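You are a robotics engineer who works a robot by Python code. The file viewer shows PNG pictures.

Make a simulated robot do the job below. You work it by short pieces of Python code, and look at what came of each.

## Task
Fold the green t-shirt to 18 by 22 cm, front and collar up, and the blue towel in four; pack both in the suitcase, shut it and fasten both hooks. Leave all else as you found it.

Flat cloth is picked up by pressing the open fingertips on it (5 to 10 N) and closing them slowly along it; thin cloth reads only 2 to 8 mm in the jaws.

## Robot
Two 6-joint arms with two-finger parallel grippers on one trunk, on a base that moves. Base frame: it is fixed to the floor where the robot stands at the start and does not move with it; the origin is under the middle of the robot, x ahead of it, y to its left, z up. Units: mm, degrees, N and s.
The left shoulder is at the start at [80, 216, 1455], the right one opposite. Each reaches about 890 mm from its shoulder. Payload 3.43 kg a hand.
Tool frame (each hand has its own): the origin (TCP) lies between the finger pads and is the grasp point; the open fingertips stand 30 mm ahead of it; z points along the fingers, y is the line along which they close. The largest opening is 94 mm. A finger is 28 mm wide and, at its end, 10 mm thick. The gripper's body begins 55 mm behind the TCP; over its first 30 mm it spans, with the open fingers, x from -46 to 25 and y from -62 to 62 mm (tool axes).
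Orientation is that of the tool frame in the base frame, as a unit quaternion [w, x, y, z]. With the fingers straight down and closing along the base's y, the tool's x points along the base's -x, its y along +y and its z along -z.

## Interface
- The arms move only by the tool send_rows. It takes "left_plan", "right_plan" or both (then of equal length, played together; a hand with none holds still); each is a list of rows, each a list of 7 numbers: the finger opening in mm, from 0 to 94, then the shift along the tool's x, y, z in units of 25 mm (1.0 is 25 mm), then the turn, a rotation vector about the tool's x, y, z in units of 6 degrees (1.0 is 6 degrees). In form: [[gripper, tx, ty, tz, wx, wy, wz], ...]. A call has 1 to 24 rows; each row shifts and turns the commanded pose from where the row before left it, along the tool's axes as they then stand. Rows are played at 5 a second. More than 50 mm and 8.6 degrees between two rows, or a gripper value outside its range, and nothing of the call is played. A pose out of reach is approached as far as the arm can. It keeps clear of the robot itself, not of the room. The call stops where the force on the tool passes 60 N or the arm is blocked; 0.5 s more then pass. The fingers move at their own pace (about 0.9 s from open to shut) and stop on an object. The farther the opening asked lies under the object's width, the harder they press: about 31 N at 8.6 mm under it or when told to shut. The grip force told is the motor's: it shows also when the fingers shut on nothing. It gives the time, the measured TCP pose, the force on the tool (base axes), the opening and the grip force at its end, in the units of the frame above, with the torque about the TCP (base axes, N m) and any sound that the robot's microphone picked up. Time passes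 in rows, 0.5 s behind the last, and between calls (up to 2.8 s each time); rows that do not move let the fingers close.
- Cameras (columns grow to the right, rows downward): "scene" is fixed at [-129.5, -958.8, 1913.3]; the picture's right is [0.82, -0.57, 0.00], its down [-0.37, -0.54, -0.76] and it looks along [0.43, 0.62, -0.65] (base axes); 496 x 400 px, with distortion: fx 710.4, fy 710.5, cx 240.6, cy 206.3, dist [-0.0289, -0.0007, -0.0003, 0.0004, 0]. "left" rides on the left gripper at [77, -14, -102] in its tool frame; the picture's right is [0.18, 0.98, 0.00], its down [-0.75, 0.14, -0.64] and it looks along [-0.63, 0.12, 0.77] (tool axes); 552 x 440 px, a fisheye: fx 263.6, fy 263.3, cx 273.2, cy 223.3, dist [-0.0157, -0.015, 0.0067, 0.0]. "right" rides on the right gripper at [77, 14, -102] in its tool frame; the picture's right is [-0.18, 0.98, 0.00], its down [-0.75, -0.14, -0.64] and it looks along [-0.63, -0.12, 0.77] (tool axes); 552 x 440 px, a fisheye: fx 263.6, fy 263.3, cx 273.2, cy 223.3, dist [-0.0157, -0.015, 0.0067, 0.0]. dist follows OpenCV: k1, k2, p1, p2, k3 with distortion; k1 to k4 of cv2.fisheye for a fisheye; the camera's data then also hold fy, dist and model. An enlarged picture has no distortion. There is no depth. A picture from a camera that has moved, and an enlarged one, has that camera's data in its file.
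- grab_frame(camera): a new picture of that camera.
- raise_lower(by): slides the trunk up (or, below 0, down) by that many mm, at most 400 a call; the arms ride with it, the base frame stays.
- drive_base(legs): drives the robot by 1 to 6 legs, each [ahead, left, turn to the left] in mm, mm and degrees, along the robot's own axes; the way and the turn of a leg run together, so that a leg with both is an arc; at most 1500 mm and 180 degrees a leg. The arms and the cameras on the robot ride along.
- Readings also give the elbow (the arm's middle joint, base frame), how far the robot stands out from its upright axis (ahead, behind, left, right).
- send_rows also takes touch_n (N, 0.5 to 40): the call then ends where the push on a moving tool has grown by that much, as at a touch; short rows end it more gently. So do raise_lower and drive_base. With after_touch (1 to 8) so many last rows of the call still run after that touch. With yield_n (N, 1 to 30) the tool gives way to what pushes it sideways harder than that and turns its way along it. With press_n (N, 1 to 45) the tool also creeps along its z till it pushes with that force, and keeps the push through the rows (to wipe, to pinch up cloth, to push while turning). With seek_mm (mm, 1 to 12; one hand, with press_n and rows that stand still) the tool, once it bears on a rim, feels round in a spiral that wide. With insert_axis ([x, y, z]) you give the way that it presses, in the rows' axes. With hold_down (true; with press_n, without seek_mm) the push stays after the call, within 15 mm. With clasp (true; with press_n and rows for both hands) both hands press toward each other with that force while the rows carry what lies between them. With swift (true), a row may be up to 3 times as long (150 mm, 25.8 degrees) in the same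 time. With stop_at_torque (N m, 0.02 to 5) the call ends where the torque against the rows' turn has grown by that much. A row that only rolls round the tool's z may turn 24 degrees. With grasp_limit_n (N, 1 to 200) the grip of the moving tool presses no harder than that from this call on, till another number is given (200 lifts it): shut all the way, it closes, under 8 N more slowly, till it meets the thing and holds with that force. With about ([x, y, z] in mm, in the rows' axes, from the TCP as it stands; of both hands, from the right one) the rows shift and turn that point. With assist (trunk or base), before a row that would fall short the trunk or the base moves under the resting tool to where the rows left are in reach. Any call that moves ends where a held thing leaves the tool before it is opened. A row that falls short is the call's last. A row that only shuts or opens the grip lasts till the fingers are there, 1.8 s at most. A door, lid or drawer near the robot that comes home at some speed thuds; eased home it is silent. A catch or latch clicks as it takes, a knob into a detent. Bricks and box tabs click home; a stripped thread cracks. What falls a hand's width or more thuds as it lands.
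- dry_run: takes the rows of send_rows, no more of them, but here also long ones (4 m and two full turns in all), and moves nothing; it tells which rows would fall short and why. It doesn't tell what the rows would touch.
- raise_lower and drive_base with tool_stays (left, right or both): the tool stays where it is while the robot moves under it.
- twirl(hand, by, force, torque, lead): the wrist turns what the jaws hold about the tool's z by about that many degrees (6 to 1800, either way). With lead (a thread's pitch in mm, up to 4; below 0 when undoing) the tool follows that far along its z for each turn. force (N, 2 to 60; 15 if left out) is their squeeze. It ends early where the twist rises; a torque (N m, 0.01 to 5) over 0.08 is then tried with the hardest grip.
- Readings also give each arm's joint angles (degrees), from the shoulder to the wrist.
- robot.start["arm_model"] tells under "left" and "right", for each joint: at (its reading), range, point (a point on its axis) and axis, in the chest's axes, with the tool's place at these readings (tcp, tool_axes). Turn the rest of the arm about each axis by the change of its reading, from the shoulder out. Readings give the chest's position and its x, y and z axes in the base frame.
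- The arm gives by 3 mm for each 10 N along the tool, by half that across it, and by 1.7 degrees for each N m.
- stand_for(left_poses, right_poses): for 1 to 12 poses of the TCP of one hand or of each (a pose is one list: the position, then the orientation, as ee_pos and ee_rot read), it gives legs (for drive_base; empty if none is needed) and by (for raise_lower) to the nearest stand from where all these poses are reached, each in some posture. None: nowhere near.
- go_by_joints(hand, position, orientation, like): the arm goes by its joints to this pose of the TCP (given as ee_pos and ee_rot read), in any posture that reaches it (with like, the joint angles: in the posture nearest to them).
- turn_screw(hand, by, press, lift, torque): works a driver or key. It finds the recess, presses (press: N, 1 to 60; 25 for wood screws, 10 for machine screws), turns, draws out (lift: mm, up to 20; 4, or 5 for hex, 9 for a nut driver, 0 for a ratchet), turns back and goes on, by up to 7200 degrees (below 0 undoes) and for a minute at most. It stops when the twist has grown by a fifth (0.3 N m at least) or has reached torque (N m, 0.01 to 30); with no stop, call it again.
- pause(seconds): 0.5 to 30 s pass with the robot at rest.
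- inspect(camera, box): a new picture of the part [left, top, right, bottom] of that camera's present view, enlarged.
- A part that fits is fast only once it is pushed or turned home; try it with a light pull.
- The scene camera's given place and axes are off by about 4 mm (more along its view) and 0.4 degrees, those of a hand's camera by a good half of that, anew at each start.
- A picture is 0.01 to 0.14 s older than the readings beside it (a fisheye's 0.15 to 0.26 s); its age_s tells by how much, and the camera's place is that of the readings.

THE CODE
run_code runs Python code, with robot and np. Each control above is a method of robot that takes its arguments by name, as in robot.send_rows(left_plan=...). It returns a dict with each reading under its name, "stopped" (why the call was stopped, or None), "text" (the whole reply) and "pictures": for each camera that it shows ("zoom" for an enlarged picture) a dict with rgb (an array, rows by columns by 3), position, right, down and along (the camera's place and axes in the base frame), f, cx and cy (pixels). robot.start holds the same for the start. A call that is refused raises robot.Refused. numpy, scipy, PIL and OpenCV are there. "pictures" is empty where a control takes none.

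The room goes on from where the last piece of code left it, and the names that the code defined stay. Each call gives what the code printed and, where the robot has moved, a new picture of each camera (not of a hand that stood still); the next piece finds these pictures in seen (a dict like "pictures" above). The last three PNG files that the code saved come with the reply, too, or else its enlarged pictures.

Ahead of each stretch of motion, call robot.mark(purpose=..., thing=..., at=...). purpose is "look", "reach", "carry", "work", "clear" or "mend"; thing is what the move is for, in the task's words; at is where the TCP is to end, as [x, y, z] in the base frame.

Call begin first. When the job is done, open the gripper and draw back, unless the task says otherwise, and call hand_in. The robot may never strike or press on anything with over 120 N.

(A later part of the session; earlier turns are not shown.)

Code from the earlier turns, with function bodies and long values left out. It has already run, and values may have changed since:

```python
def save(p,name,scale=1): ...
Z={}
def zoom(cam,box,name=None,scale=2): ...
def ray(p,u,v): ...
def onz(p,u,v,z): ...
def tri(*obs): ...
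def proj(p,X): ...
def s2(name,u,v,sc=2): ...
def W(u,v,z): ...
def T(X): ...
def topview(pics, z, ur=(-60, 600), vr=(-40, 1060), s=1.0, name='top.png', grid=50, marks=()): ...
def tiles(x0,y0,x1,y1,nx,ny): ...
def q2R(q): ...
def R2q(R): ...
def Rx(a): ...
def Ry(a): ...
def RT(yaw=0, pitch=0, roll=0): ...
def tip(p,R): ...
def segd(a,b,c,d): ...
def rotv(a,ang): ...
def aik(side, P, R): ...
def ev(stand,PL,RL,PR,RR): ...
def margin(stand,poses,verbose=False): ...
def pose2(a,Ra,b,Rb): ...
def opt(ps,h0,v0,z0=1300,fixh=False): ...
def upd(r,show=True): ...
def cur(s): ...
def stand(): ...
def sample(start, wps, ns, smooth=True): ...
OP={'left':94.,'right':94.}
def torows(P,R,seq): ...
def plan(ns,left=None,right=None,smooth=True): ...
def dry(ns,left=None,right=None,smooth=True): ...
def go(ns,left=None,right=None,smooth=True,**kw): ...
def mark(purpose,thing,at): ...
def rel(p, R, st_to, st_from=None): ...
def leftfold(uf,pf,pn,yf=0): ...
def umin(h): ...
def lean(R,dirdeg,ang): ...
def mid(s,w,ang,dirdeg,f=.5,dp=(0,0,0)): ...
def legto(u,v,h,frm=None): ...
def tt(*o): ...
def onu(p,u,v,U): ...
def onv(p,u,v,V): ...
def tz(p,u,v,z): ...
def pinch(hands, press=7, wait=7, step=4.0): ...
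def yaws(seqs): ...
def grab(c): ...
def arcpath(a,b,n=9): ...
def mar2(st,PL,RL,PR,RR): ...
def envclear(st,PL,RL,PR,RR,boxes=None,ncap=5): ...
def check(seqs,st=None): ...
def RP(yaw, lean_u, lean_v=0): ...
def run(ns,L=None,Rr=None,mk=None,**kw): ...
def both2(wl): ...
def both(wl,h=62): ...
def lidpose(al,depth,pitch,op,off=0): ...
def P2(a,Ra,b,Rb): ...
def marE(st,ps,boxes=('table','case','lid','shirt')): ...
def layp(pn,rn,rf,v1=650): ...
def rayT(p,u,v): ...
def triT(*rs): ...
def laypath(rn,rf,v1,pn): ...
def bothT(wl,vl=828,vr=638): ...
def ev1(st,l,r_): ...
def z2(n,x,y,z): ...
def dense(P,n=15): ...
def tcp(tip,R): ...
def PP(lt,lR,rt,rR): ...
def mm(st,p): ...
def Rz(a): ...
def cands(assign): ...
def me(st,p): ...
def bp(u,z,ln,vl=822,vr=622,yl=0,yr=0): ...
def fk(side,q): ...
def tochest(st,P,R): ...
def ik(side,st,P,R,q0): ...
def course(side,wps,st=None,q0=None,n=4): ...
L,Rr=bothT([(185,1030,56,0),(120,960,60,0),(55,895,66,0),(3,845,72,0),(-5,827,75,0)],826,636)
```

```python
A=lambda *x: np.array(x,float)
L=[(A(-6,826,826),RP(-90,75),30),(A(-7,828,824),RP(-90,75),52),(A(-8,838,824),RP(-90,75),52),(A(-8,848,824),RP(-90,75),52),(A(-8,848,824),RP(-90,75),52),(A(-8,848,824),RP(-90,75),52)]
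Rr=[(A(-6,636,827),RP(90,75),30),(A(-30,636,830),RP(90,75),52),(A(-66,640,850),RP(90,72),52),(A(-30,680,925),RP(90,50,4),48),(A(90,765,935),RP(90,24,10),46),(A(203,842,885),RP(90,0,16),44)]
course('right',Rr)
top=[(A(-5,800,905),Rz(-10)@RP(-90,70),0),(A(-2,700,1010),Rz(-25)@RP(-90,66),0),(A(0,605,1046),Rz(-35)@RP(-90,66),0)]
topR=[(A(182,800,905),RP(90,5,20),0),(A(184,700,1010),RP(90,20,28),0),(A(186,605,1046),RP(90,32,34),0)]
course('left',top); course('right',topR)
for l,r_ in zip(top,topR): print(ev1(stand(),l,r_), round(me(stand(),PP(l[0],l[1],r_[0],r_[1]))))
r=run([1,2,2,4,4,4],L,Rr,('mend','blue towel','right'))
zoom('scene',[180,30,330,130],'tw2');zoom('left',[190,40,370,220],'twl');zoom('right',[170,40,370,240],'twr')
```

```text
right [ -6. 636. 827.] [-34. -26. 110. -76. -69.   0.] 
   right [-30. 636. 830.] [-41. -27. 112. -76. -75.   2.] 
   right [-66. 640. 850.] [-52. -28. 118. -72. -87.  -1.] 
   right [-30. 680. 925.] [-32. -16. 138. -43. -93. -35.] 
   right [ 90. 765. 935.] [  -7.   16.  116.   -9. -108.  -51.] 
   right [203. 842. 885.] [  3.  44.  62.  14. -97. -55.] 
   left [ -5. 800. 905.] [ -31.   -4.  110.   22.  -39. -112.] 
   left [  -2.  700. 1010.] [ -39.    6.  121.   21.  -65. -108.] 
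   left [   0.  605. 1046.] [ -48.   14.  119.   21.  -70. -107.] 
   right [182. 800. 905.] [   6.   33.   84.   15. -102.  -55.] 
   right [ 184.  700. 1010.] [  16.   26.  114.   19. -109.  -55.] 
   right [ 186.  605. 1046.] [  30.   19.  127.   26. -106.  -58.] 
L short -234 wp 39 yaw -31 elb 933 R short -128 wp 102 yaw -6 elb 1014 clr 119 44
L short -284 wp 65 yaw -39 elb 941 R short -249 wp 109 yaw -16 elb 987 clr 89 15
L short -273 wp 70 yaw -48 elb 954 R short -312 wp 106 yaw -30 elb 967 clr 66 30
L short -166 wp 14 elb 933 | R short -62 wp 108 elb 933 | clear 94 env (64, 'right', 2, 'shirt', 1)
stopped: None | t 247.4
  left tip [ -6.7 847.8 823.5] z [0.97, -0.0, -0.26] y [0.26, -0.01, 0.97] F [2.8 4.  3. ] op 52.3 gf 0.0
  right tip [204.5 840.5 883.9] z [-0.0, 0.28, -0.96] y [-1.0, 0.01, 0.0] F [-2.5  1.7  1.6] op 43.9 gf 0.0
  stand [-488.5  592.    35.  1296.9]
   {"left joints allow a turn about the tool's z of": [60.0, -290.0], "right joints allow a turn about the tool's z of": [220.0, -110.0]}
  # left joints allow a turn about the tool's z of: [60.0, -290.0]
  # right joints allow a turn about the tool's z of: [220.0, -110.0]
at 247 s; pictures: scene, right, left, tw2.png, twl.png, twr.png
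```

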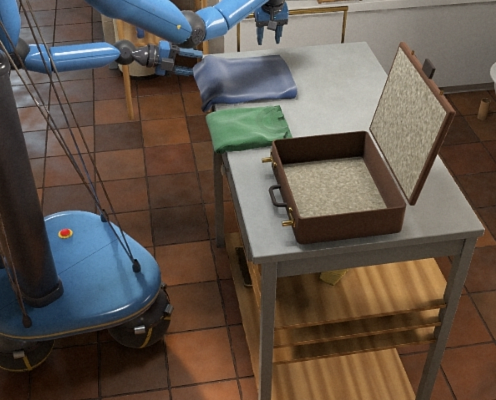

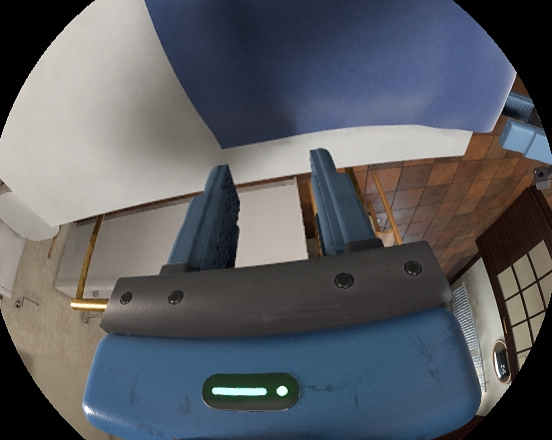

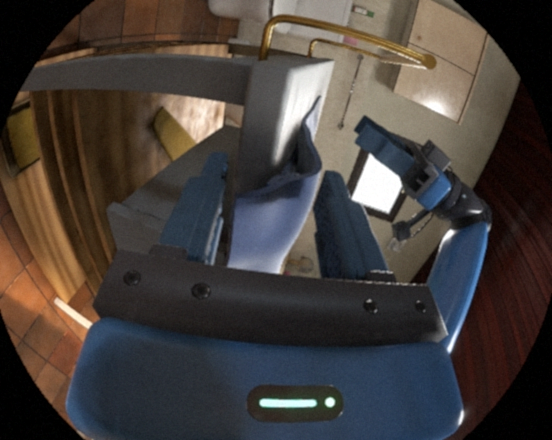

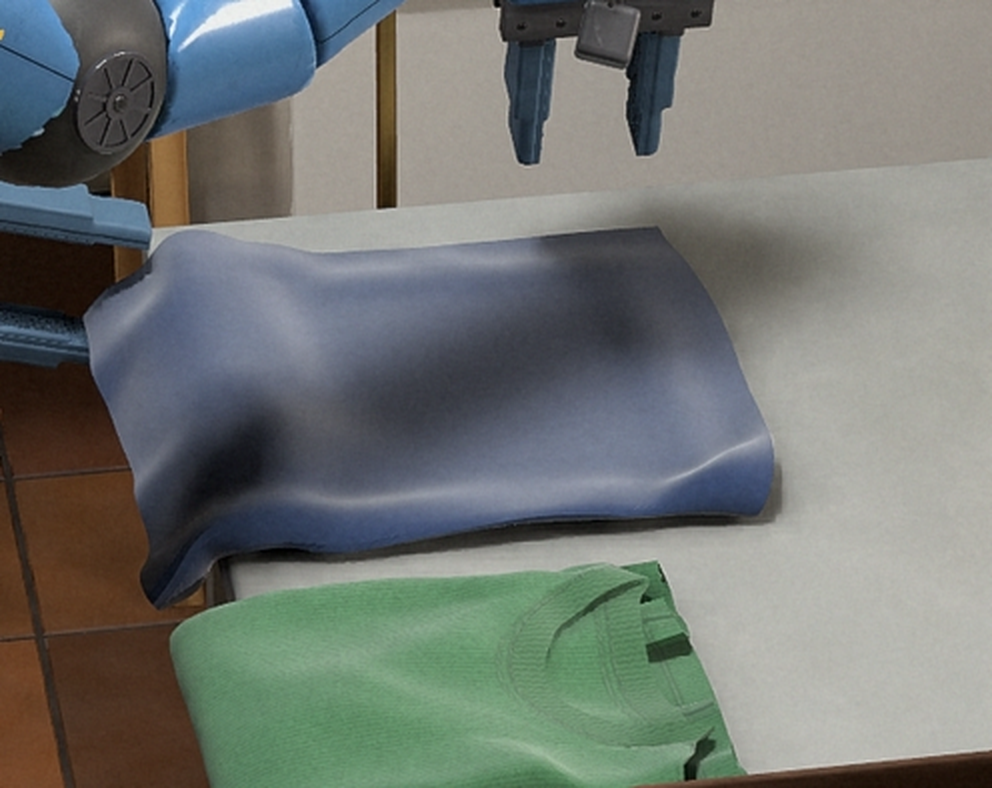

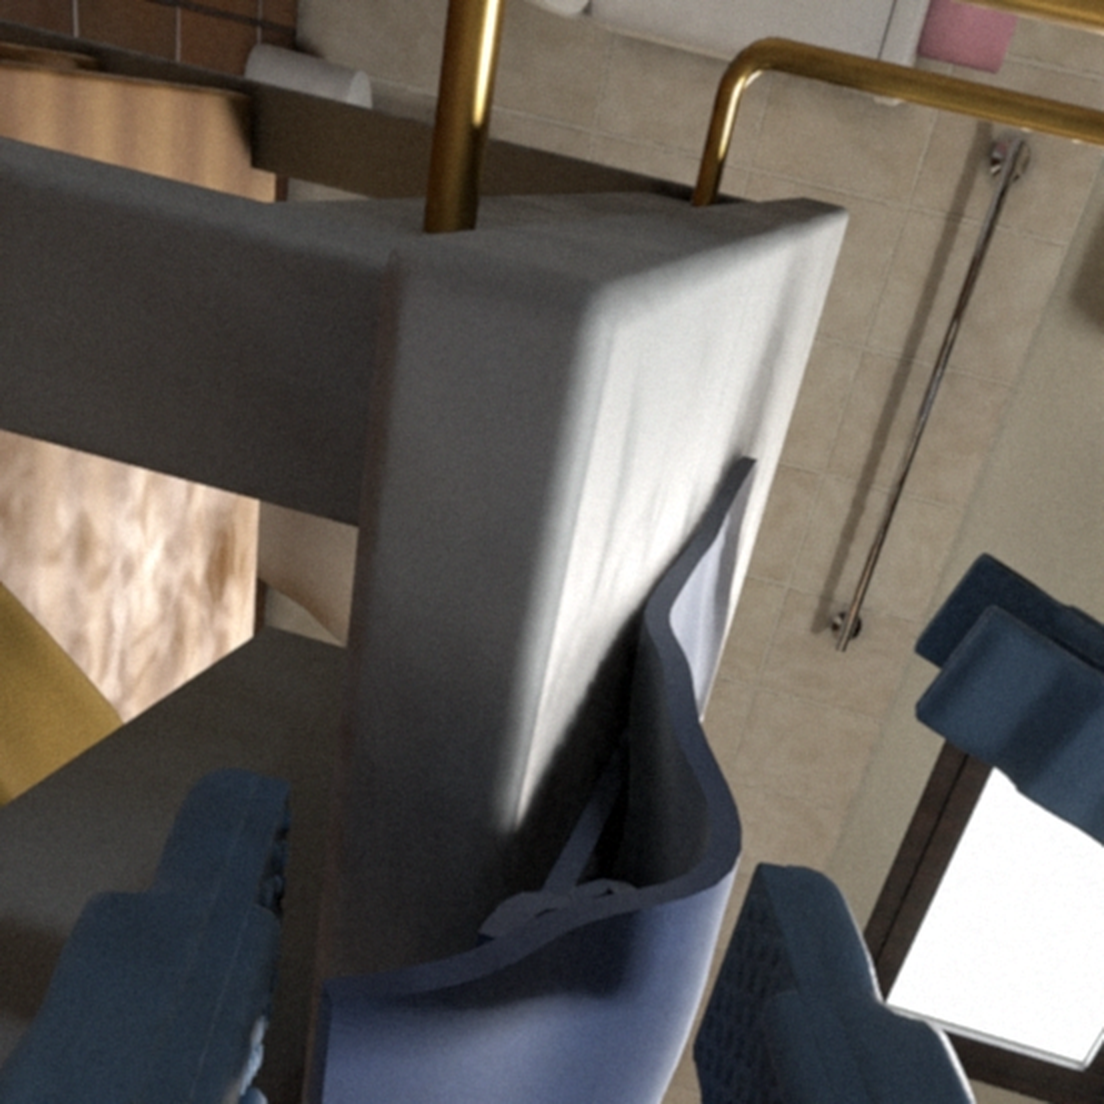

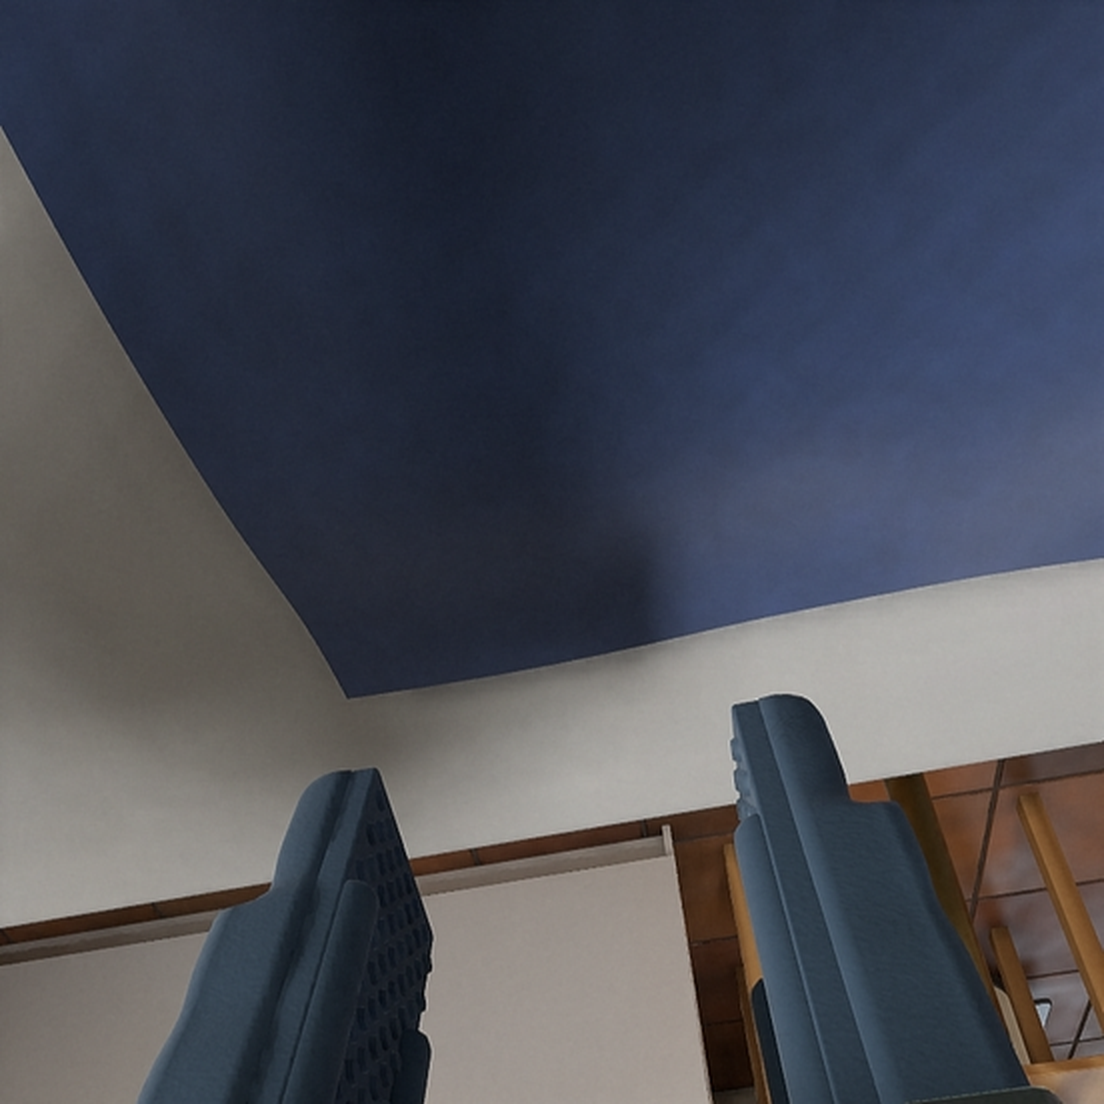

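```python
print('upper near corner',tt(s2('twl',327,985),s2('tw2',83,315)))
print('arch top',tt(s2('twl',740,840),s2('tw2',185,229)))
print('far corner',tt(s2('twr',348,697),s2('tw2',660,227)),z2('twr',348,697,825),z2('twr',700,632,825),z2('twr',1100,558,825),z2('twr',0,125,826))
for v in (828,835,842,850):
    p,a,b=s2('twl',482,935); print(v,np.round(onv(p,a,b,v),1))
zoom('left',[230,140,330,240],'c1'); zoom('scene',[185,45,235,95],'c2'); zoom('right',[440,70,540,170],'c3')
```

```text
upper near corner (array([-36.5, 850.3, 810. ]), [1.0, 1.0])
arch top (array([ 13.1, 856. , 847.1]), [0.8, 0.8])
far corner (array([240.5, 851.4, 830. ]), [2.6, 2.6]) [244.9 855.5 825. ] [181.  856.1 825. ] [113.9 856.7 825. ] [255.  767.4 826. ]
828 [ 19. 828. 816.]
835 [  7.6 835.  818. ]
842 [ -3.7 842.  820. ]
850 [-16.7 850.  822.3]
at 247 s; pictures: c1.png, c2.png, c3.png
```

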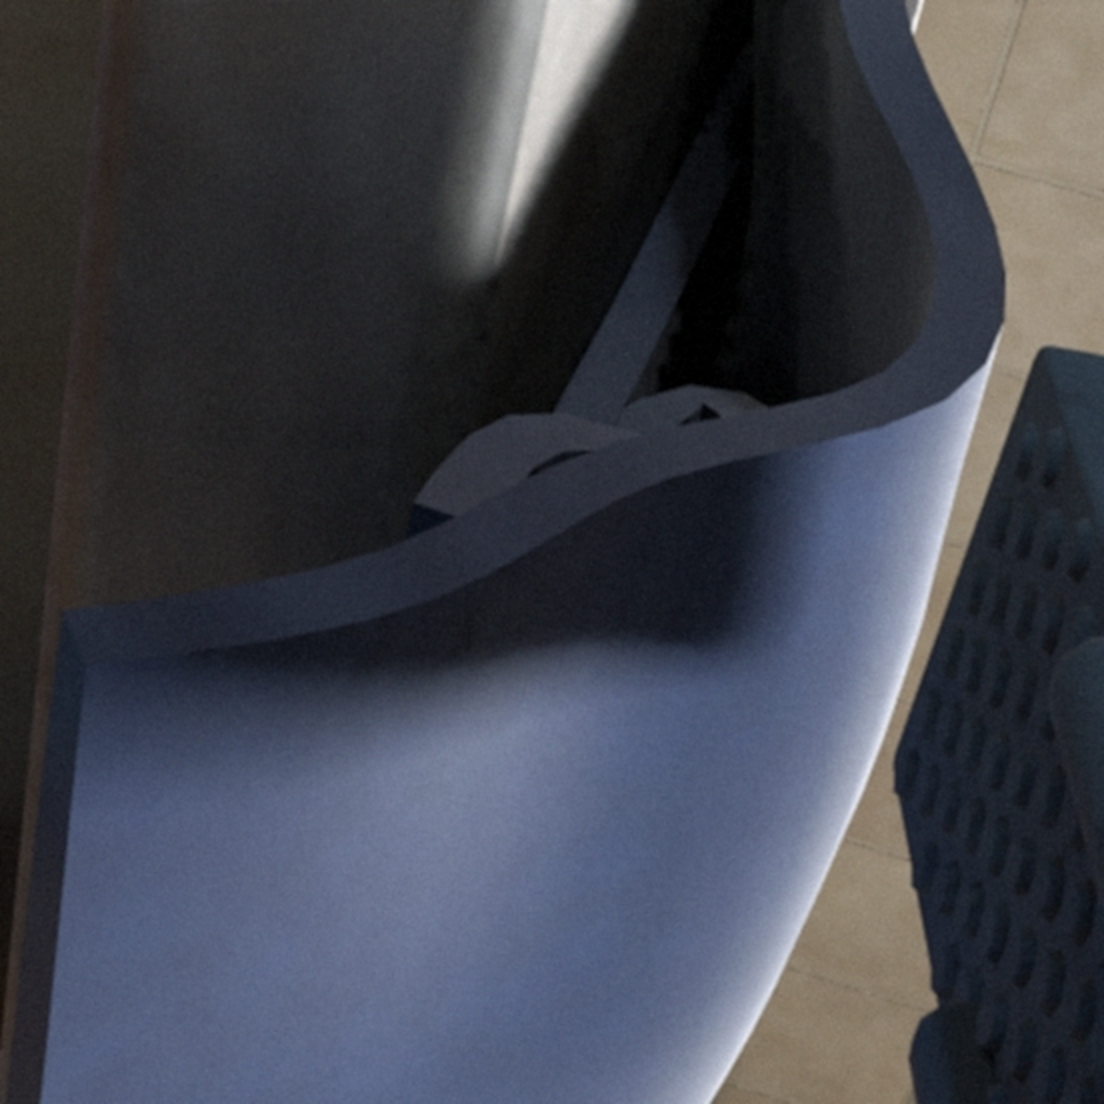

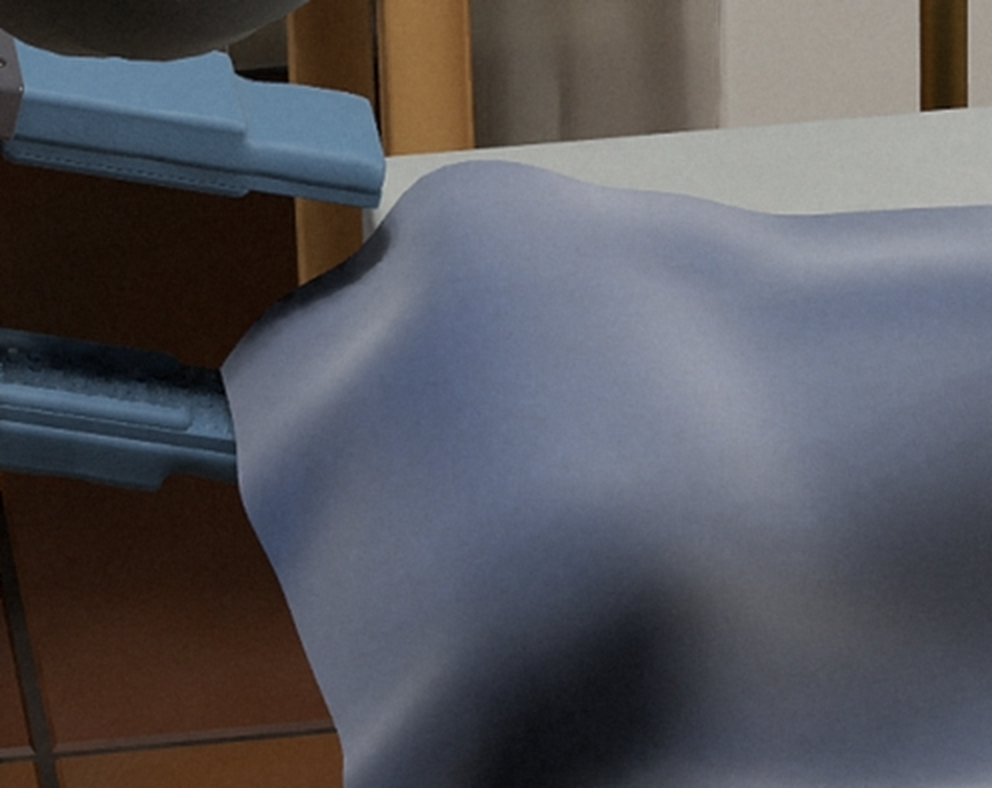

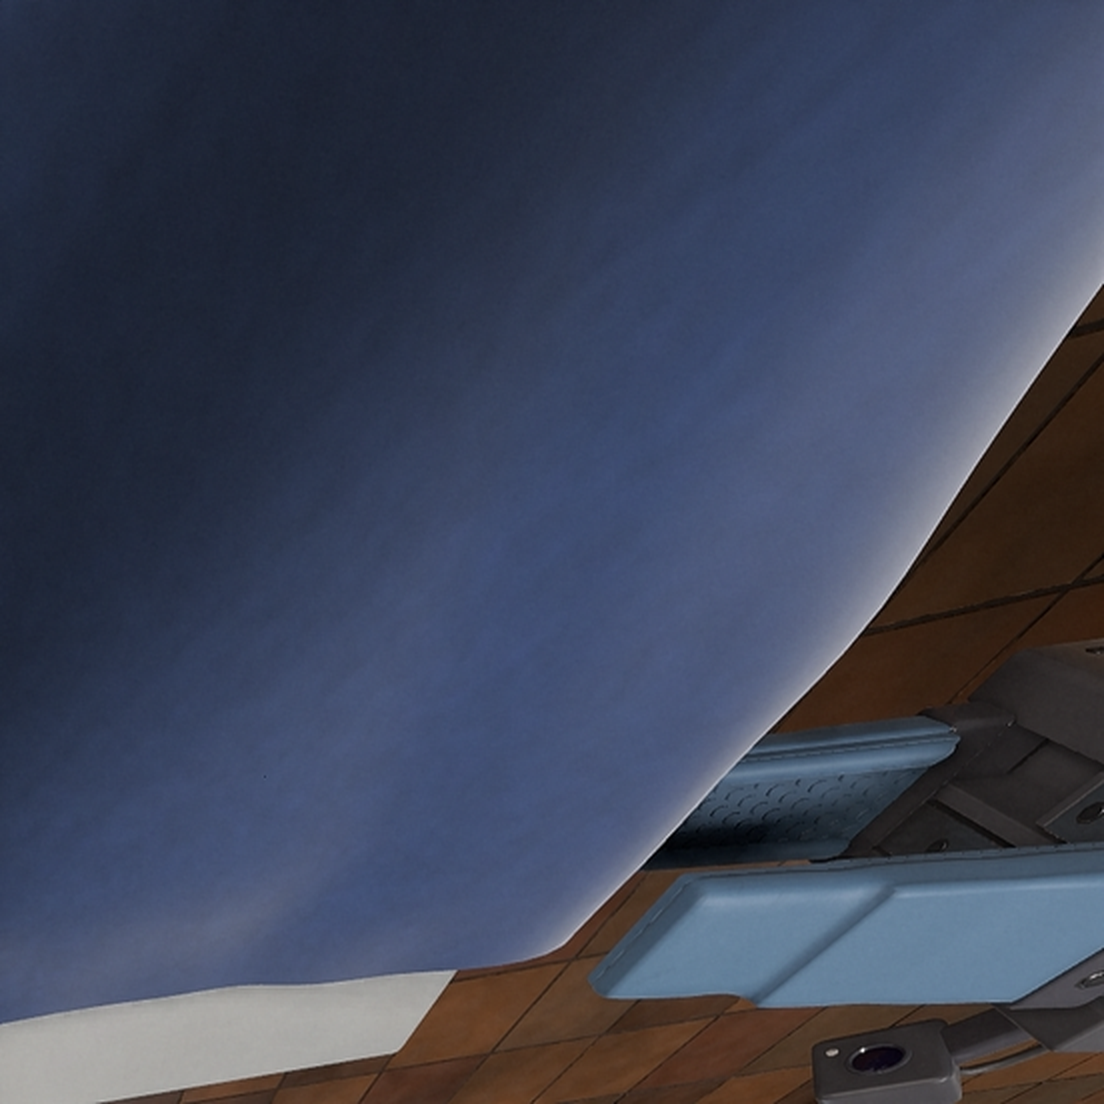

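```python
L=[(A(-13,845,824),RP(-90,75),40),(A(-13,845,826),RP(-90,75),0),(A(-13,845,826),RP(-90,75),0)]
Rr=[(A(206,845,858),RP(90,0,11),44),(A(207,846,834),RP(90,0,7),44),(A(207,846,827),RP(90,0,7),44)]
r=run([2,2,2],L,Rr,('mend','blue towel','right'))
def pinch2(side,sg,o0,press=7,step=4.0,wait=6,lead=3):
    rows=[[o0,0,0,0,0,0,0]]*lead; o=o0
    while o>8:
        o-=step; rows.append([max(o,0),0,sg*step/2/25,0,0,0,0])
    rows+=[[0,0,0,0,0,0,0]]*wait
    r=robot.send_rows(**{side+'_plan':rows},press_n=press); OP[side]=0.0; upd(r); return r
if r is not None and not r['stopped']:
    mark('mend','blue towel',[189,843,855])
    r=pinch2('right',+1,44)
zoom('scene',[180,30,330,130],'tw2');zoom('left',[190,40,370,220],'twl');zoom('right',[170,40,370,240],'twr')
```

```text
L short -168 wp 14 elb 933 | R short -21 wp 95 elb 1068 | clear 158 env (45, 'right', 2, 'rail', 4)
stopped: None | t 248.9
  left tip [-13.5 845.2 826.3] z [0.97, 0.0, -0.26] y [0.26, 0.0, 0.97] F [3.2 3.8 1.5] op 2.6 gf 30.7
  right tip [207.2 846.2 827.9] z [-0.0, 0.12, -0.99] y [-1.0, -0.0, 0.0] F [-1.1  2.3  3.3] op 43.9 gf 0.0
  stand [-488.5  592.    35.  1296.9]
   {"left joints allow a turn about the tool's z of": [60.0, -280.0], "right joints allow a turn about the tool's z of": [220.0, -110.0]}
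  # left joints allow a turn about the tool's z of: [60.0, -280.0]
  # right joints allow a turn about the tool's z of: [220.0, -110.0]
stopped: None | t 252.9
  left tip [-13.7 845.1 826.4] z [0.97, 0.0, -0.26] y [0.26, 0.0, 0.97] F [3.6 3.8 1.3] op 2.6 gf 31.3
  right tip [189.8 846.9 827.6] z [0.01, 0.12, -0.99] y [-1.0, -0.0, -0.01] F [0.2 0.4 7.2] op 6.0 gf 23.6
  stand [-488.5  592.    35.  1296.9]
   {'left_mean force': [4.89, 1.92, 1.26], 'right_mean force': [0.3, 0.43, 7.52], "right joints allow a turn about the tool's z of": [220.0, -110.0]}
  # left_mean force: [4.89, 1.92, 1.26]
  # right_mean force: [0.3, 0.43, 7.52]
  # right joints allow a turn about the tool's z of: [220.0, -110.0]
at 253 s; pictures: scene, right, left, tw2.png, twl.png, twr.png
```

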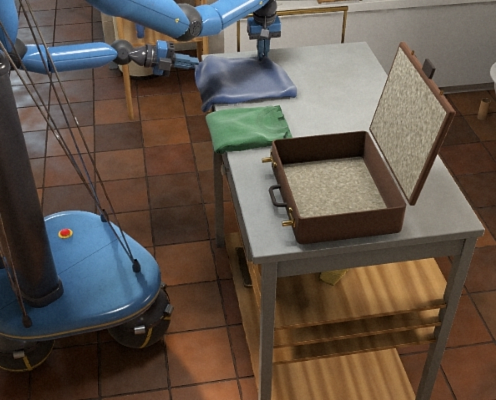

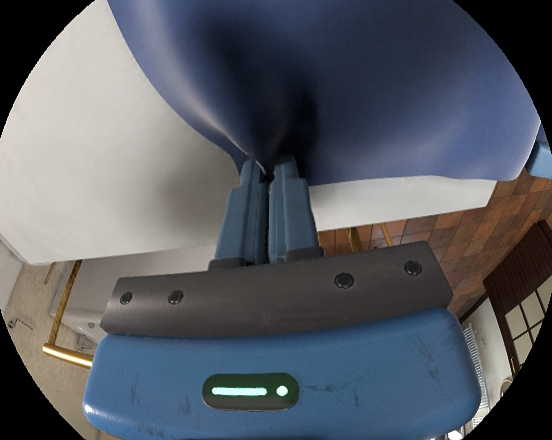

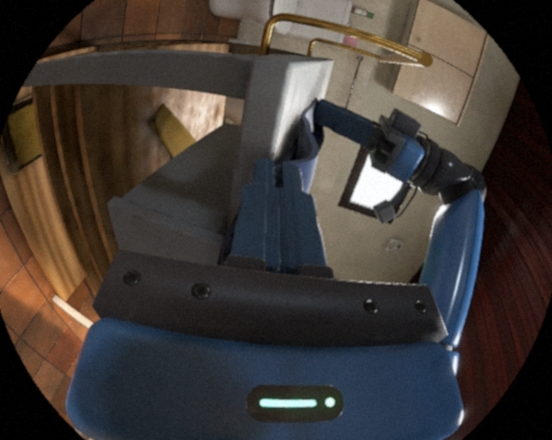

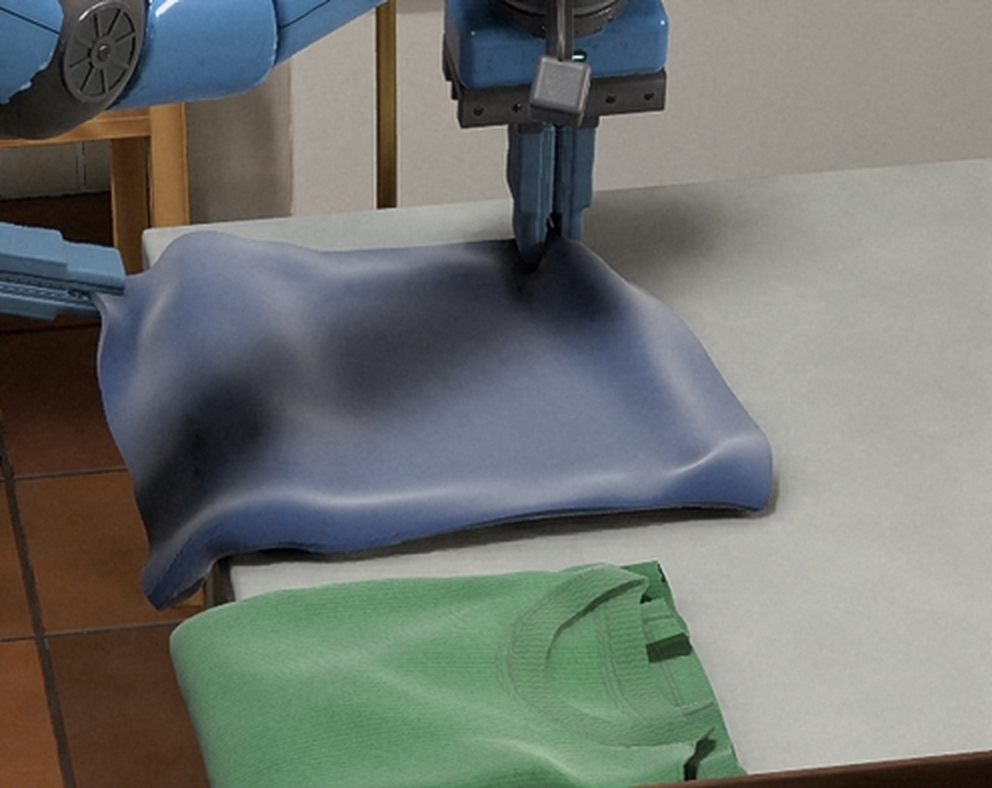

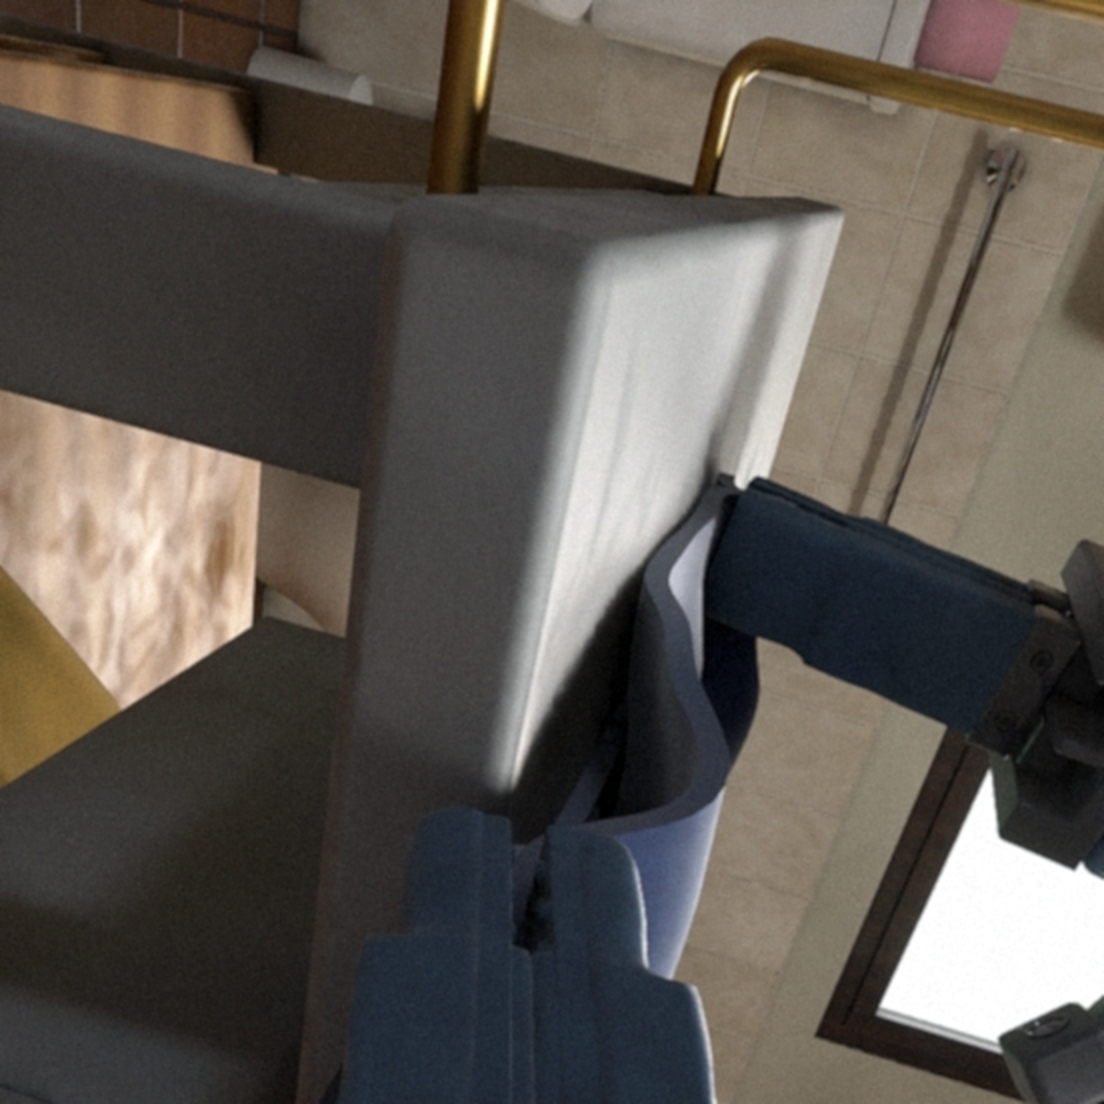

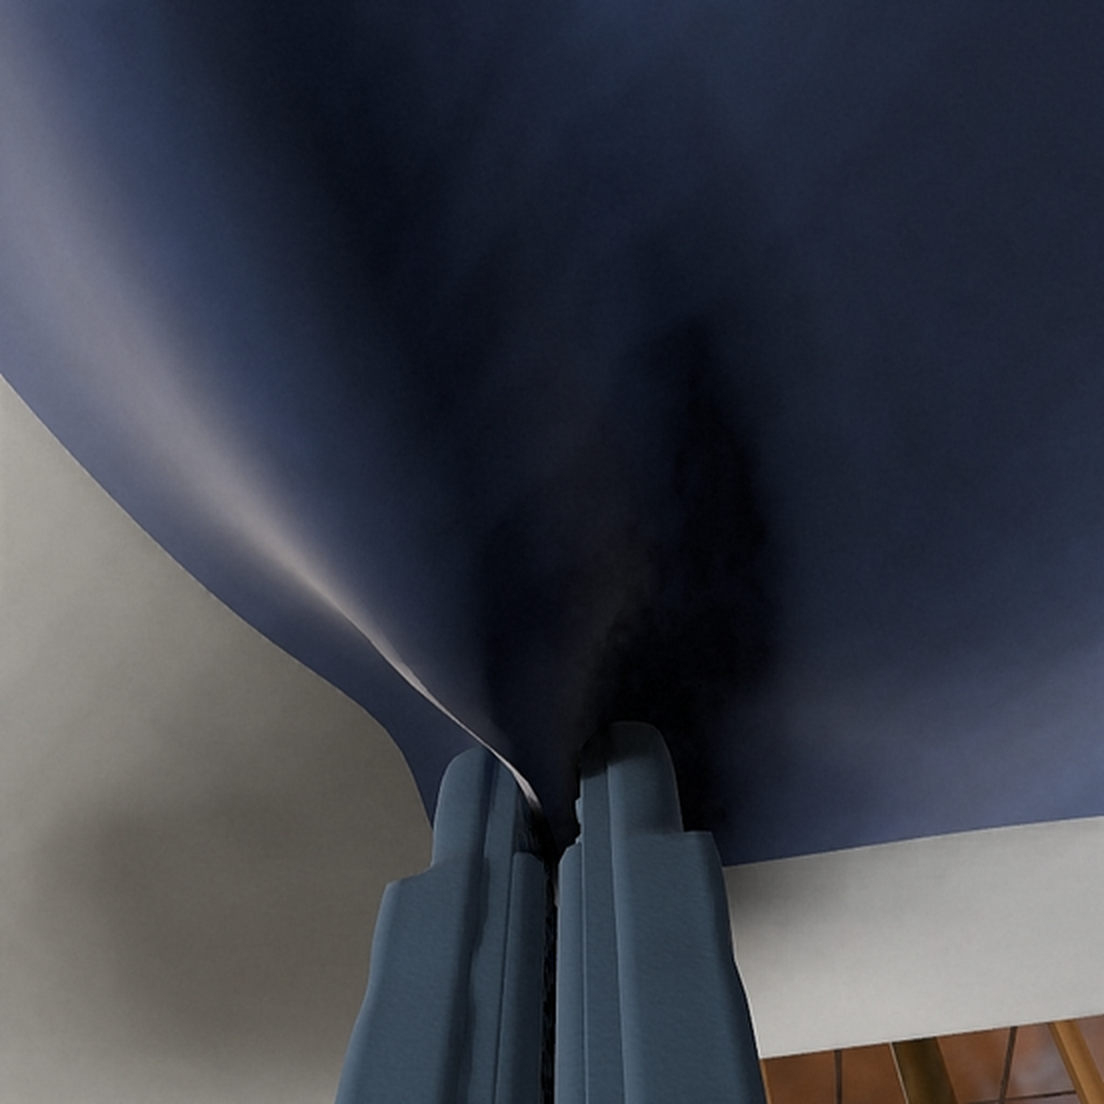

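```python
L=[(A(-18,826,880),Rz(-5)@RP(-90,72),0),(A(-21,765,958),Rz(-15)@RP(-90,68),0),(A(-20,685,1018),Rz(-26)@RP(-90,66),0),(A(-18,603,1044),Rz(-35)@RP(-90,66),0)]
Rr=[(A(190,828,884),RP(90,3,14),0),(A(190,766,962),RP(90,13,24),0),(A(190,686,1022),RP(90,25,32),0),(A(190,604,1048),RP(90,34,36),0)]
r=run([2,3,3,3],L,Rr,('mend','blue towel'))
zoom('scene',[170,0,330,130],'tw2')
topview([Z['tw2']],825,ur=(-100,320),vr=(540,920),s=2.0,name='/tmp/tv.png',grid=25)
```

```text
L short -198 wp 70 elb 933 | R short -60 wp 106 elb 965 | clear 64 env (62, 'right', 2, 'rail', 1)
stopped: None | t 255.7
  left tip [ -17.8  602.8 1044. ] z [0.75, -0.52, -0.4] y [0.33, -0.23, 0.91] F [2.9 3.1 1.2] op 2.6 gf 31.1
  right tip [ 190.6  603.  1045.2] z [0.56, 0.49, -0.67] y [-0.83, 0.33, -0.45] F [-0.9  2.7  2.5] op 5.5 gf 21.5
  stand [-488.4  591.9   35.  1296.9]
   {"left joints allow a turn about the tool's z of": [60.0, -270.0], "right joints allow a turn about the tool's z of": [230.0, -110.0]}
  # left joints allow a turn about the tool's z of: [60.0, -270.0]
  # right joints allow a turn about the tool's z of: [230.0, -110.0]
at 256 s; pictures: scene, right, left, tw2.png, tv.png
```

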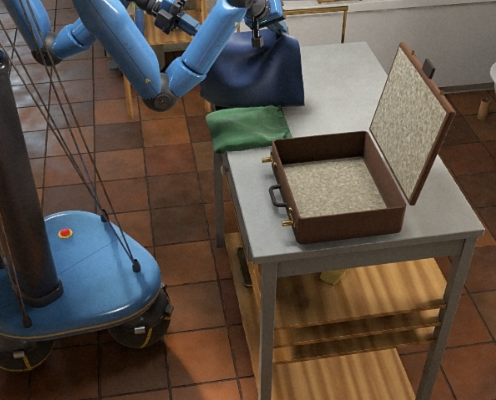

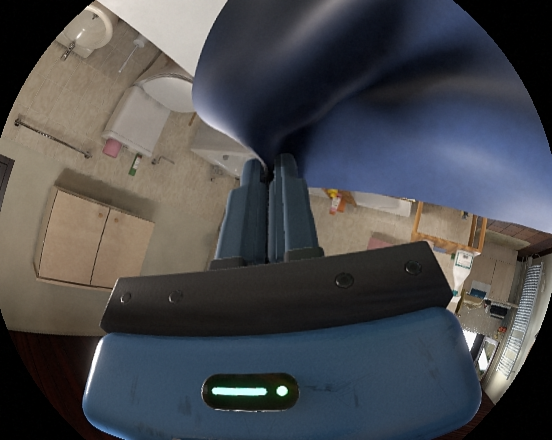

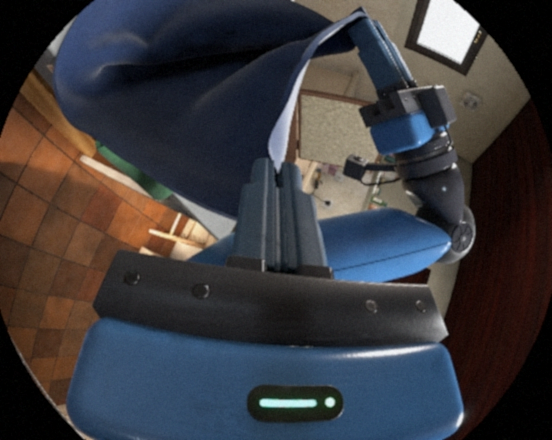

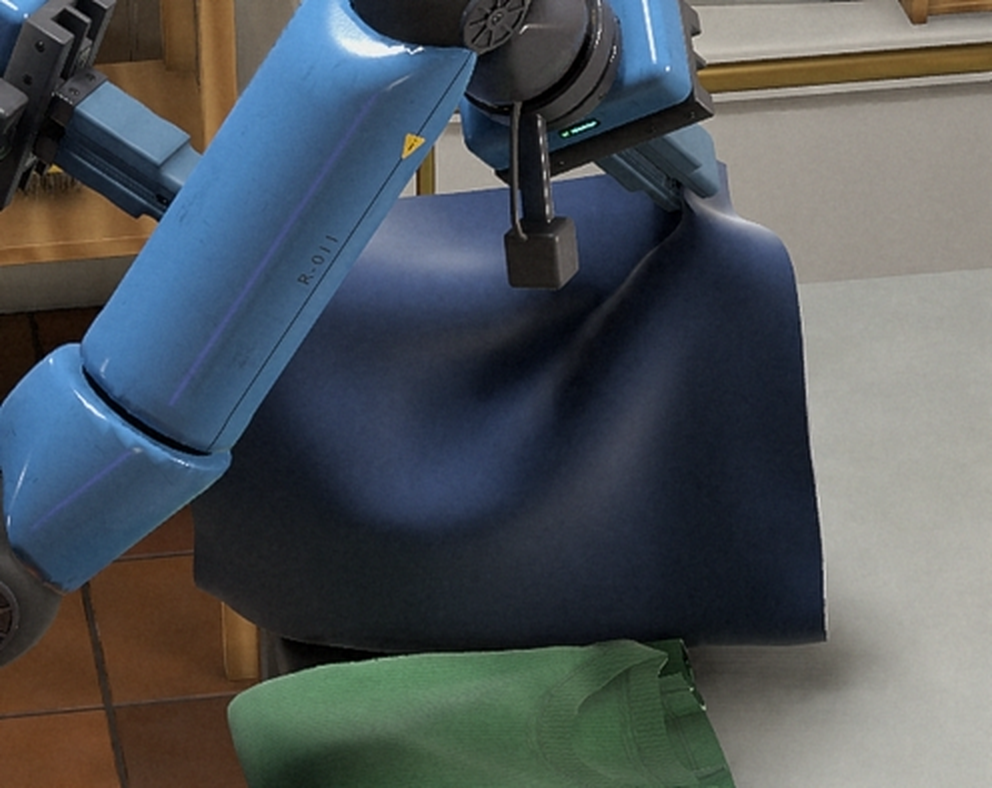

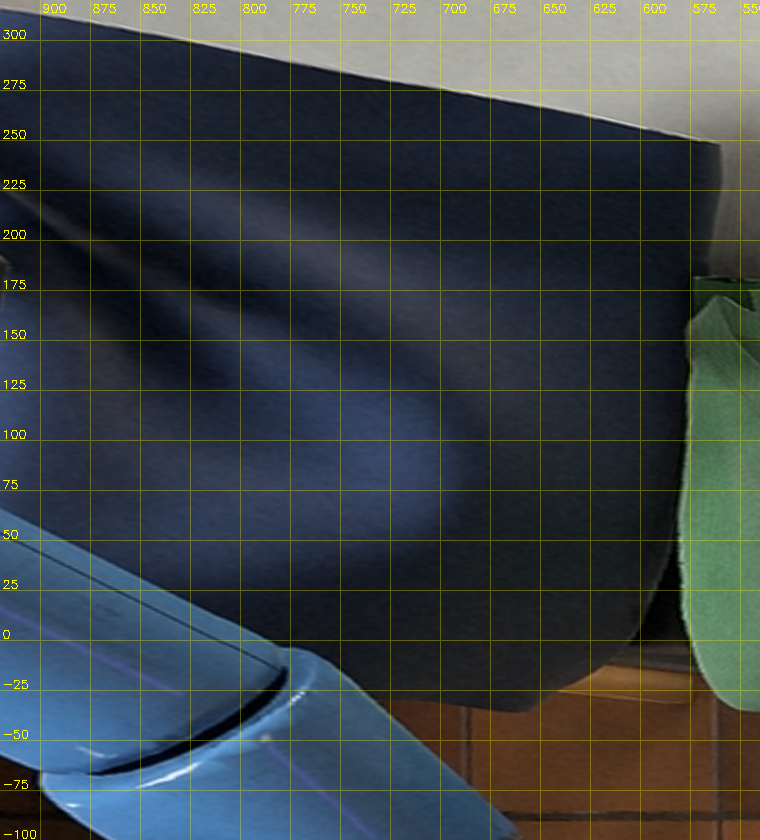

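```python
L=[(A(-18,625,1026),Rz(-22)@RP(-90,58),0),(A(-18,660,992),Rz(-4)@RP(-90,46),0)]
Rr=[(A(190,625,1026),RP(90,28,26),0),(A(190,660,992),RP(90,20,12),0)]
for l,r_ in zip(L,Rr): print(ev1(stand(),l,r_), round(me(stand(),PP(l[0],l[1],r_[0],r_[1]))))
r=run([2,3],L,Rr,('mend','blue towel'))
zoom('scene',[170,0,330,130],'tw2')
topview([grab('left')],823,ur=(-100,320),vr=(540,920),s=2.0,name='/tmp/tvl.png',grid=25)
topview([grab('right')],823,ur=(-100,320),vr=(540,920),s=2.0,name='/tmp/tvr.png',grid=25)
```

```text
L short -293 wp 77 yaw -53 elb 951 R short -289 wp 110 yaw -24 elb 975 clr 57 5
L short -272 wp 90 yaw -57 elb 959 R short -238 wp 116 yaw -14 elb 993 clr 25 -21
L short -272 wp 90 elb 949 | R short -238 wp 116 elb 970 | clear 25 env (90, 'right', 0, 'shirt', 2)
NOT RUN: right hand would fall short: row 5 (row 5: joint 5 at its end (1 is at the shoulder); short by 4.0 mm and 2.0 degrees; the last pose is in reach with the trunk moved by 150.0 mm; with assist the robot looks for a place from which the rows are in reach)
at 258 s; pictures: scene, tw2.png, tvl.png, tvr.png
```

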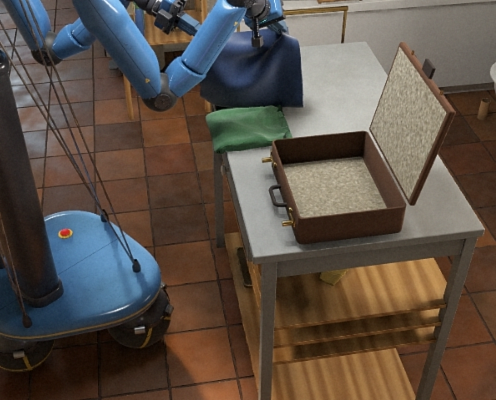

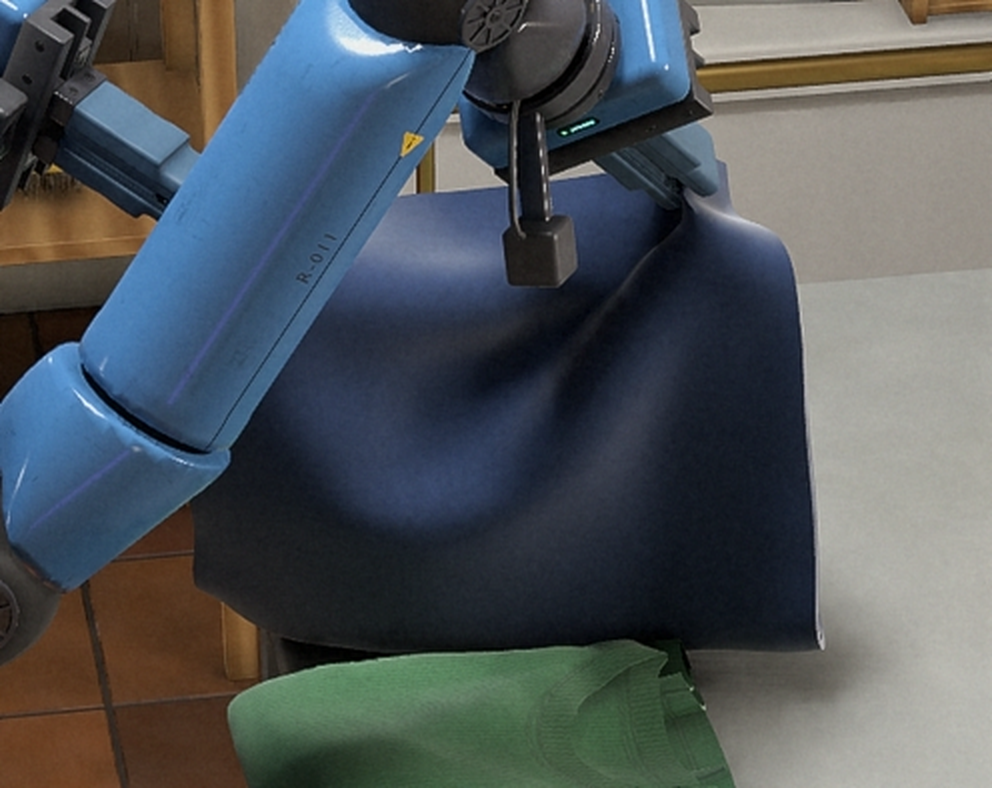

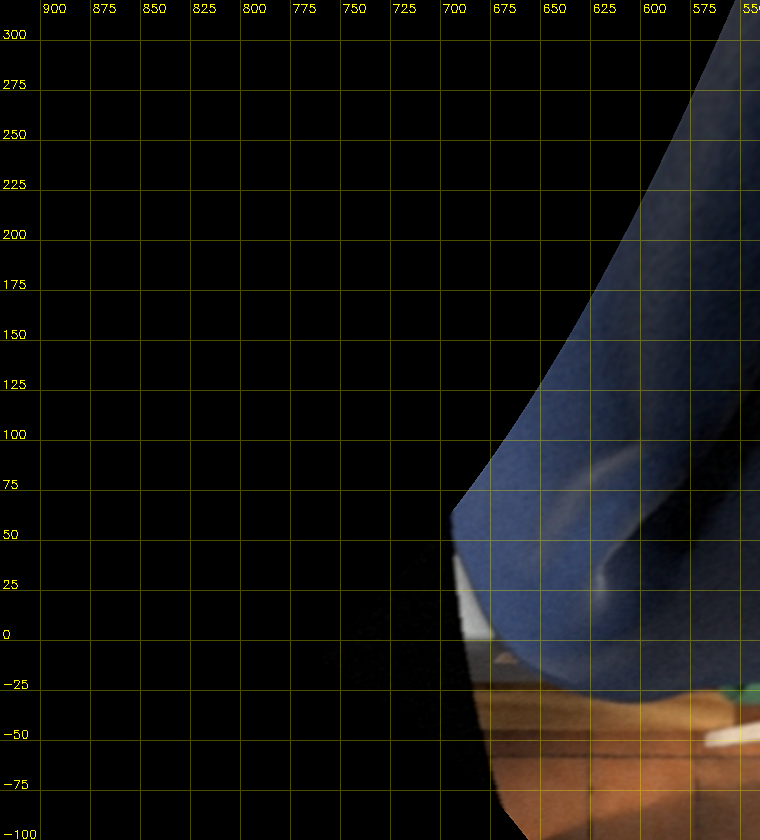

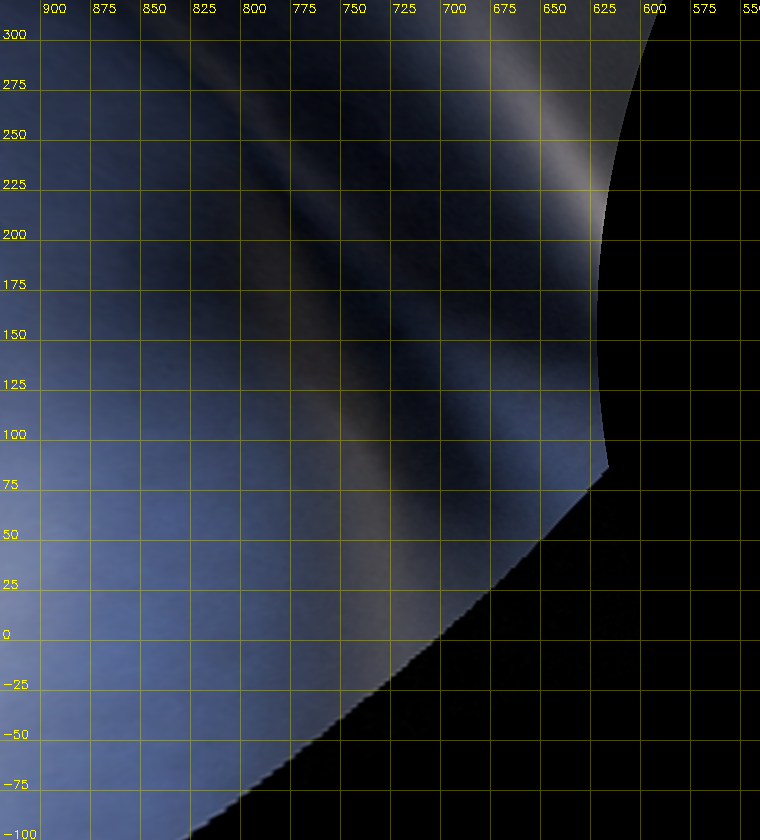

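```python
zoom('left',[20,0,300,225],'c1'); zoom('left',[220,0,440,175],'c2'); zoom('scene',[185,20,315,125],'c3')
```

```text
at 258 s; pictures: c1.png, c2.png, c3.png
```

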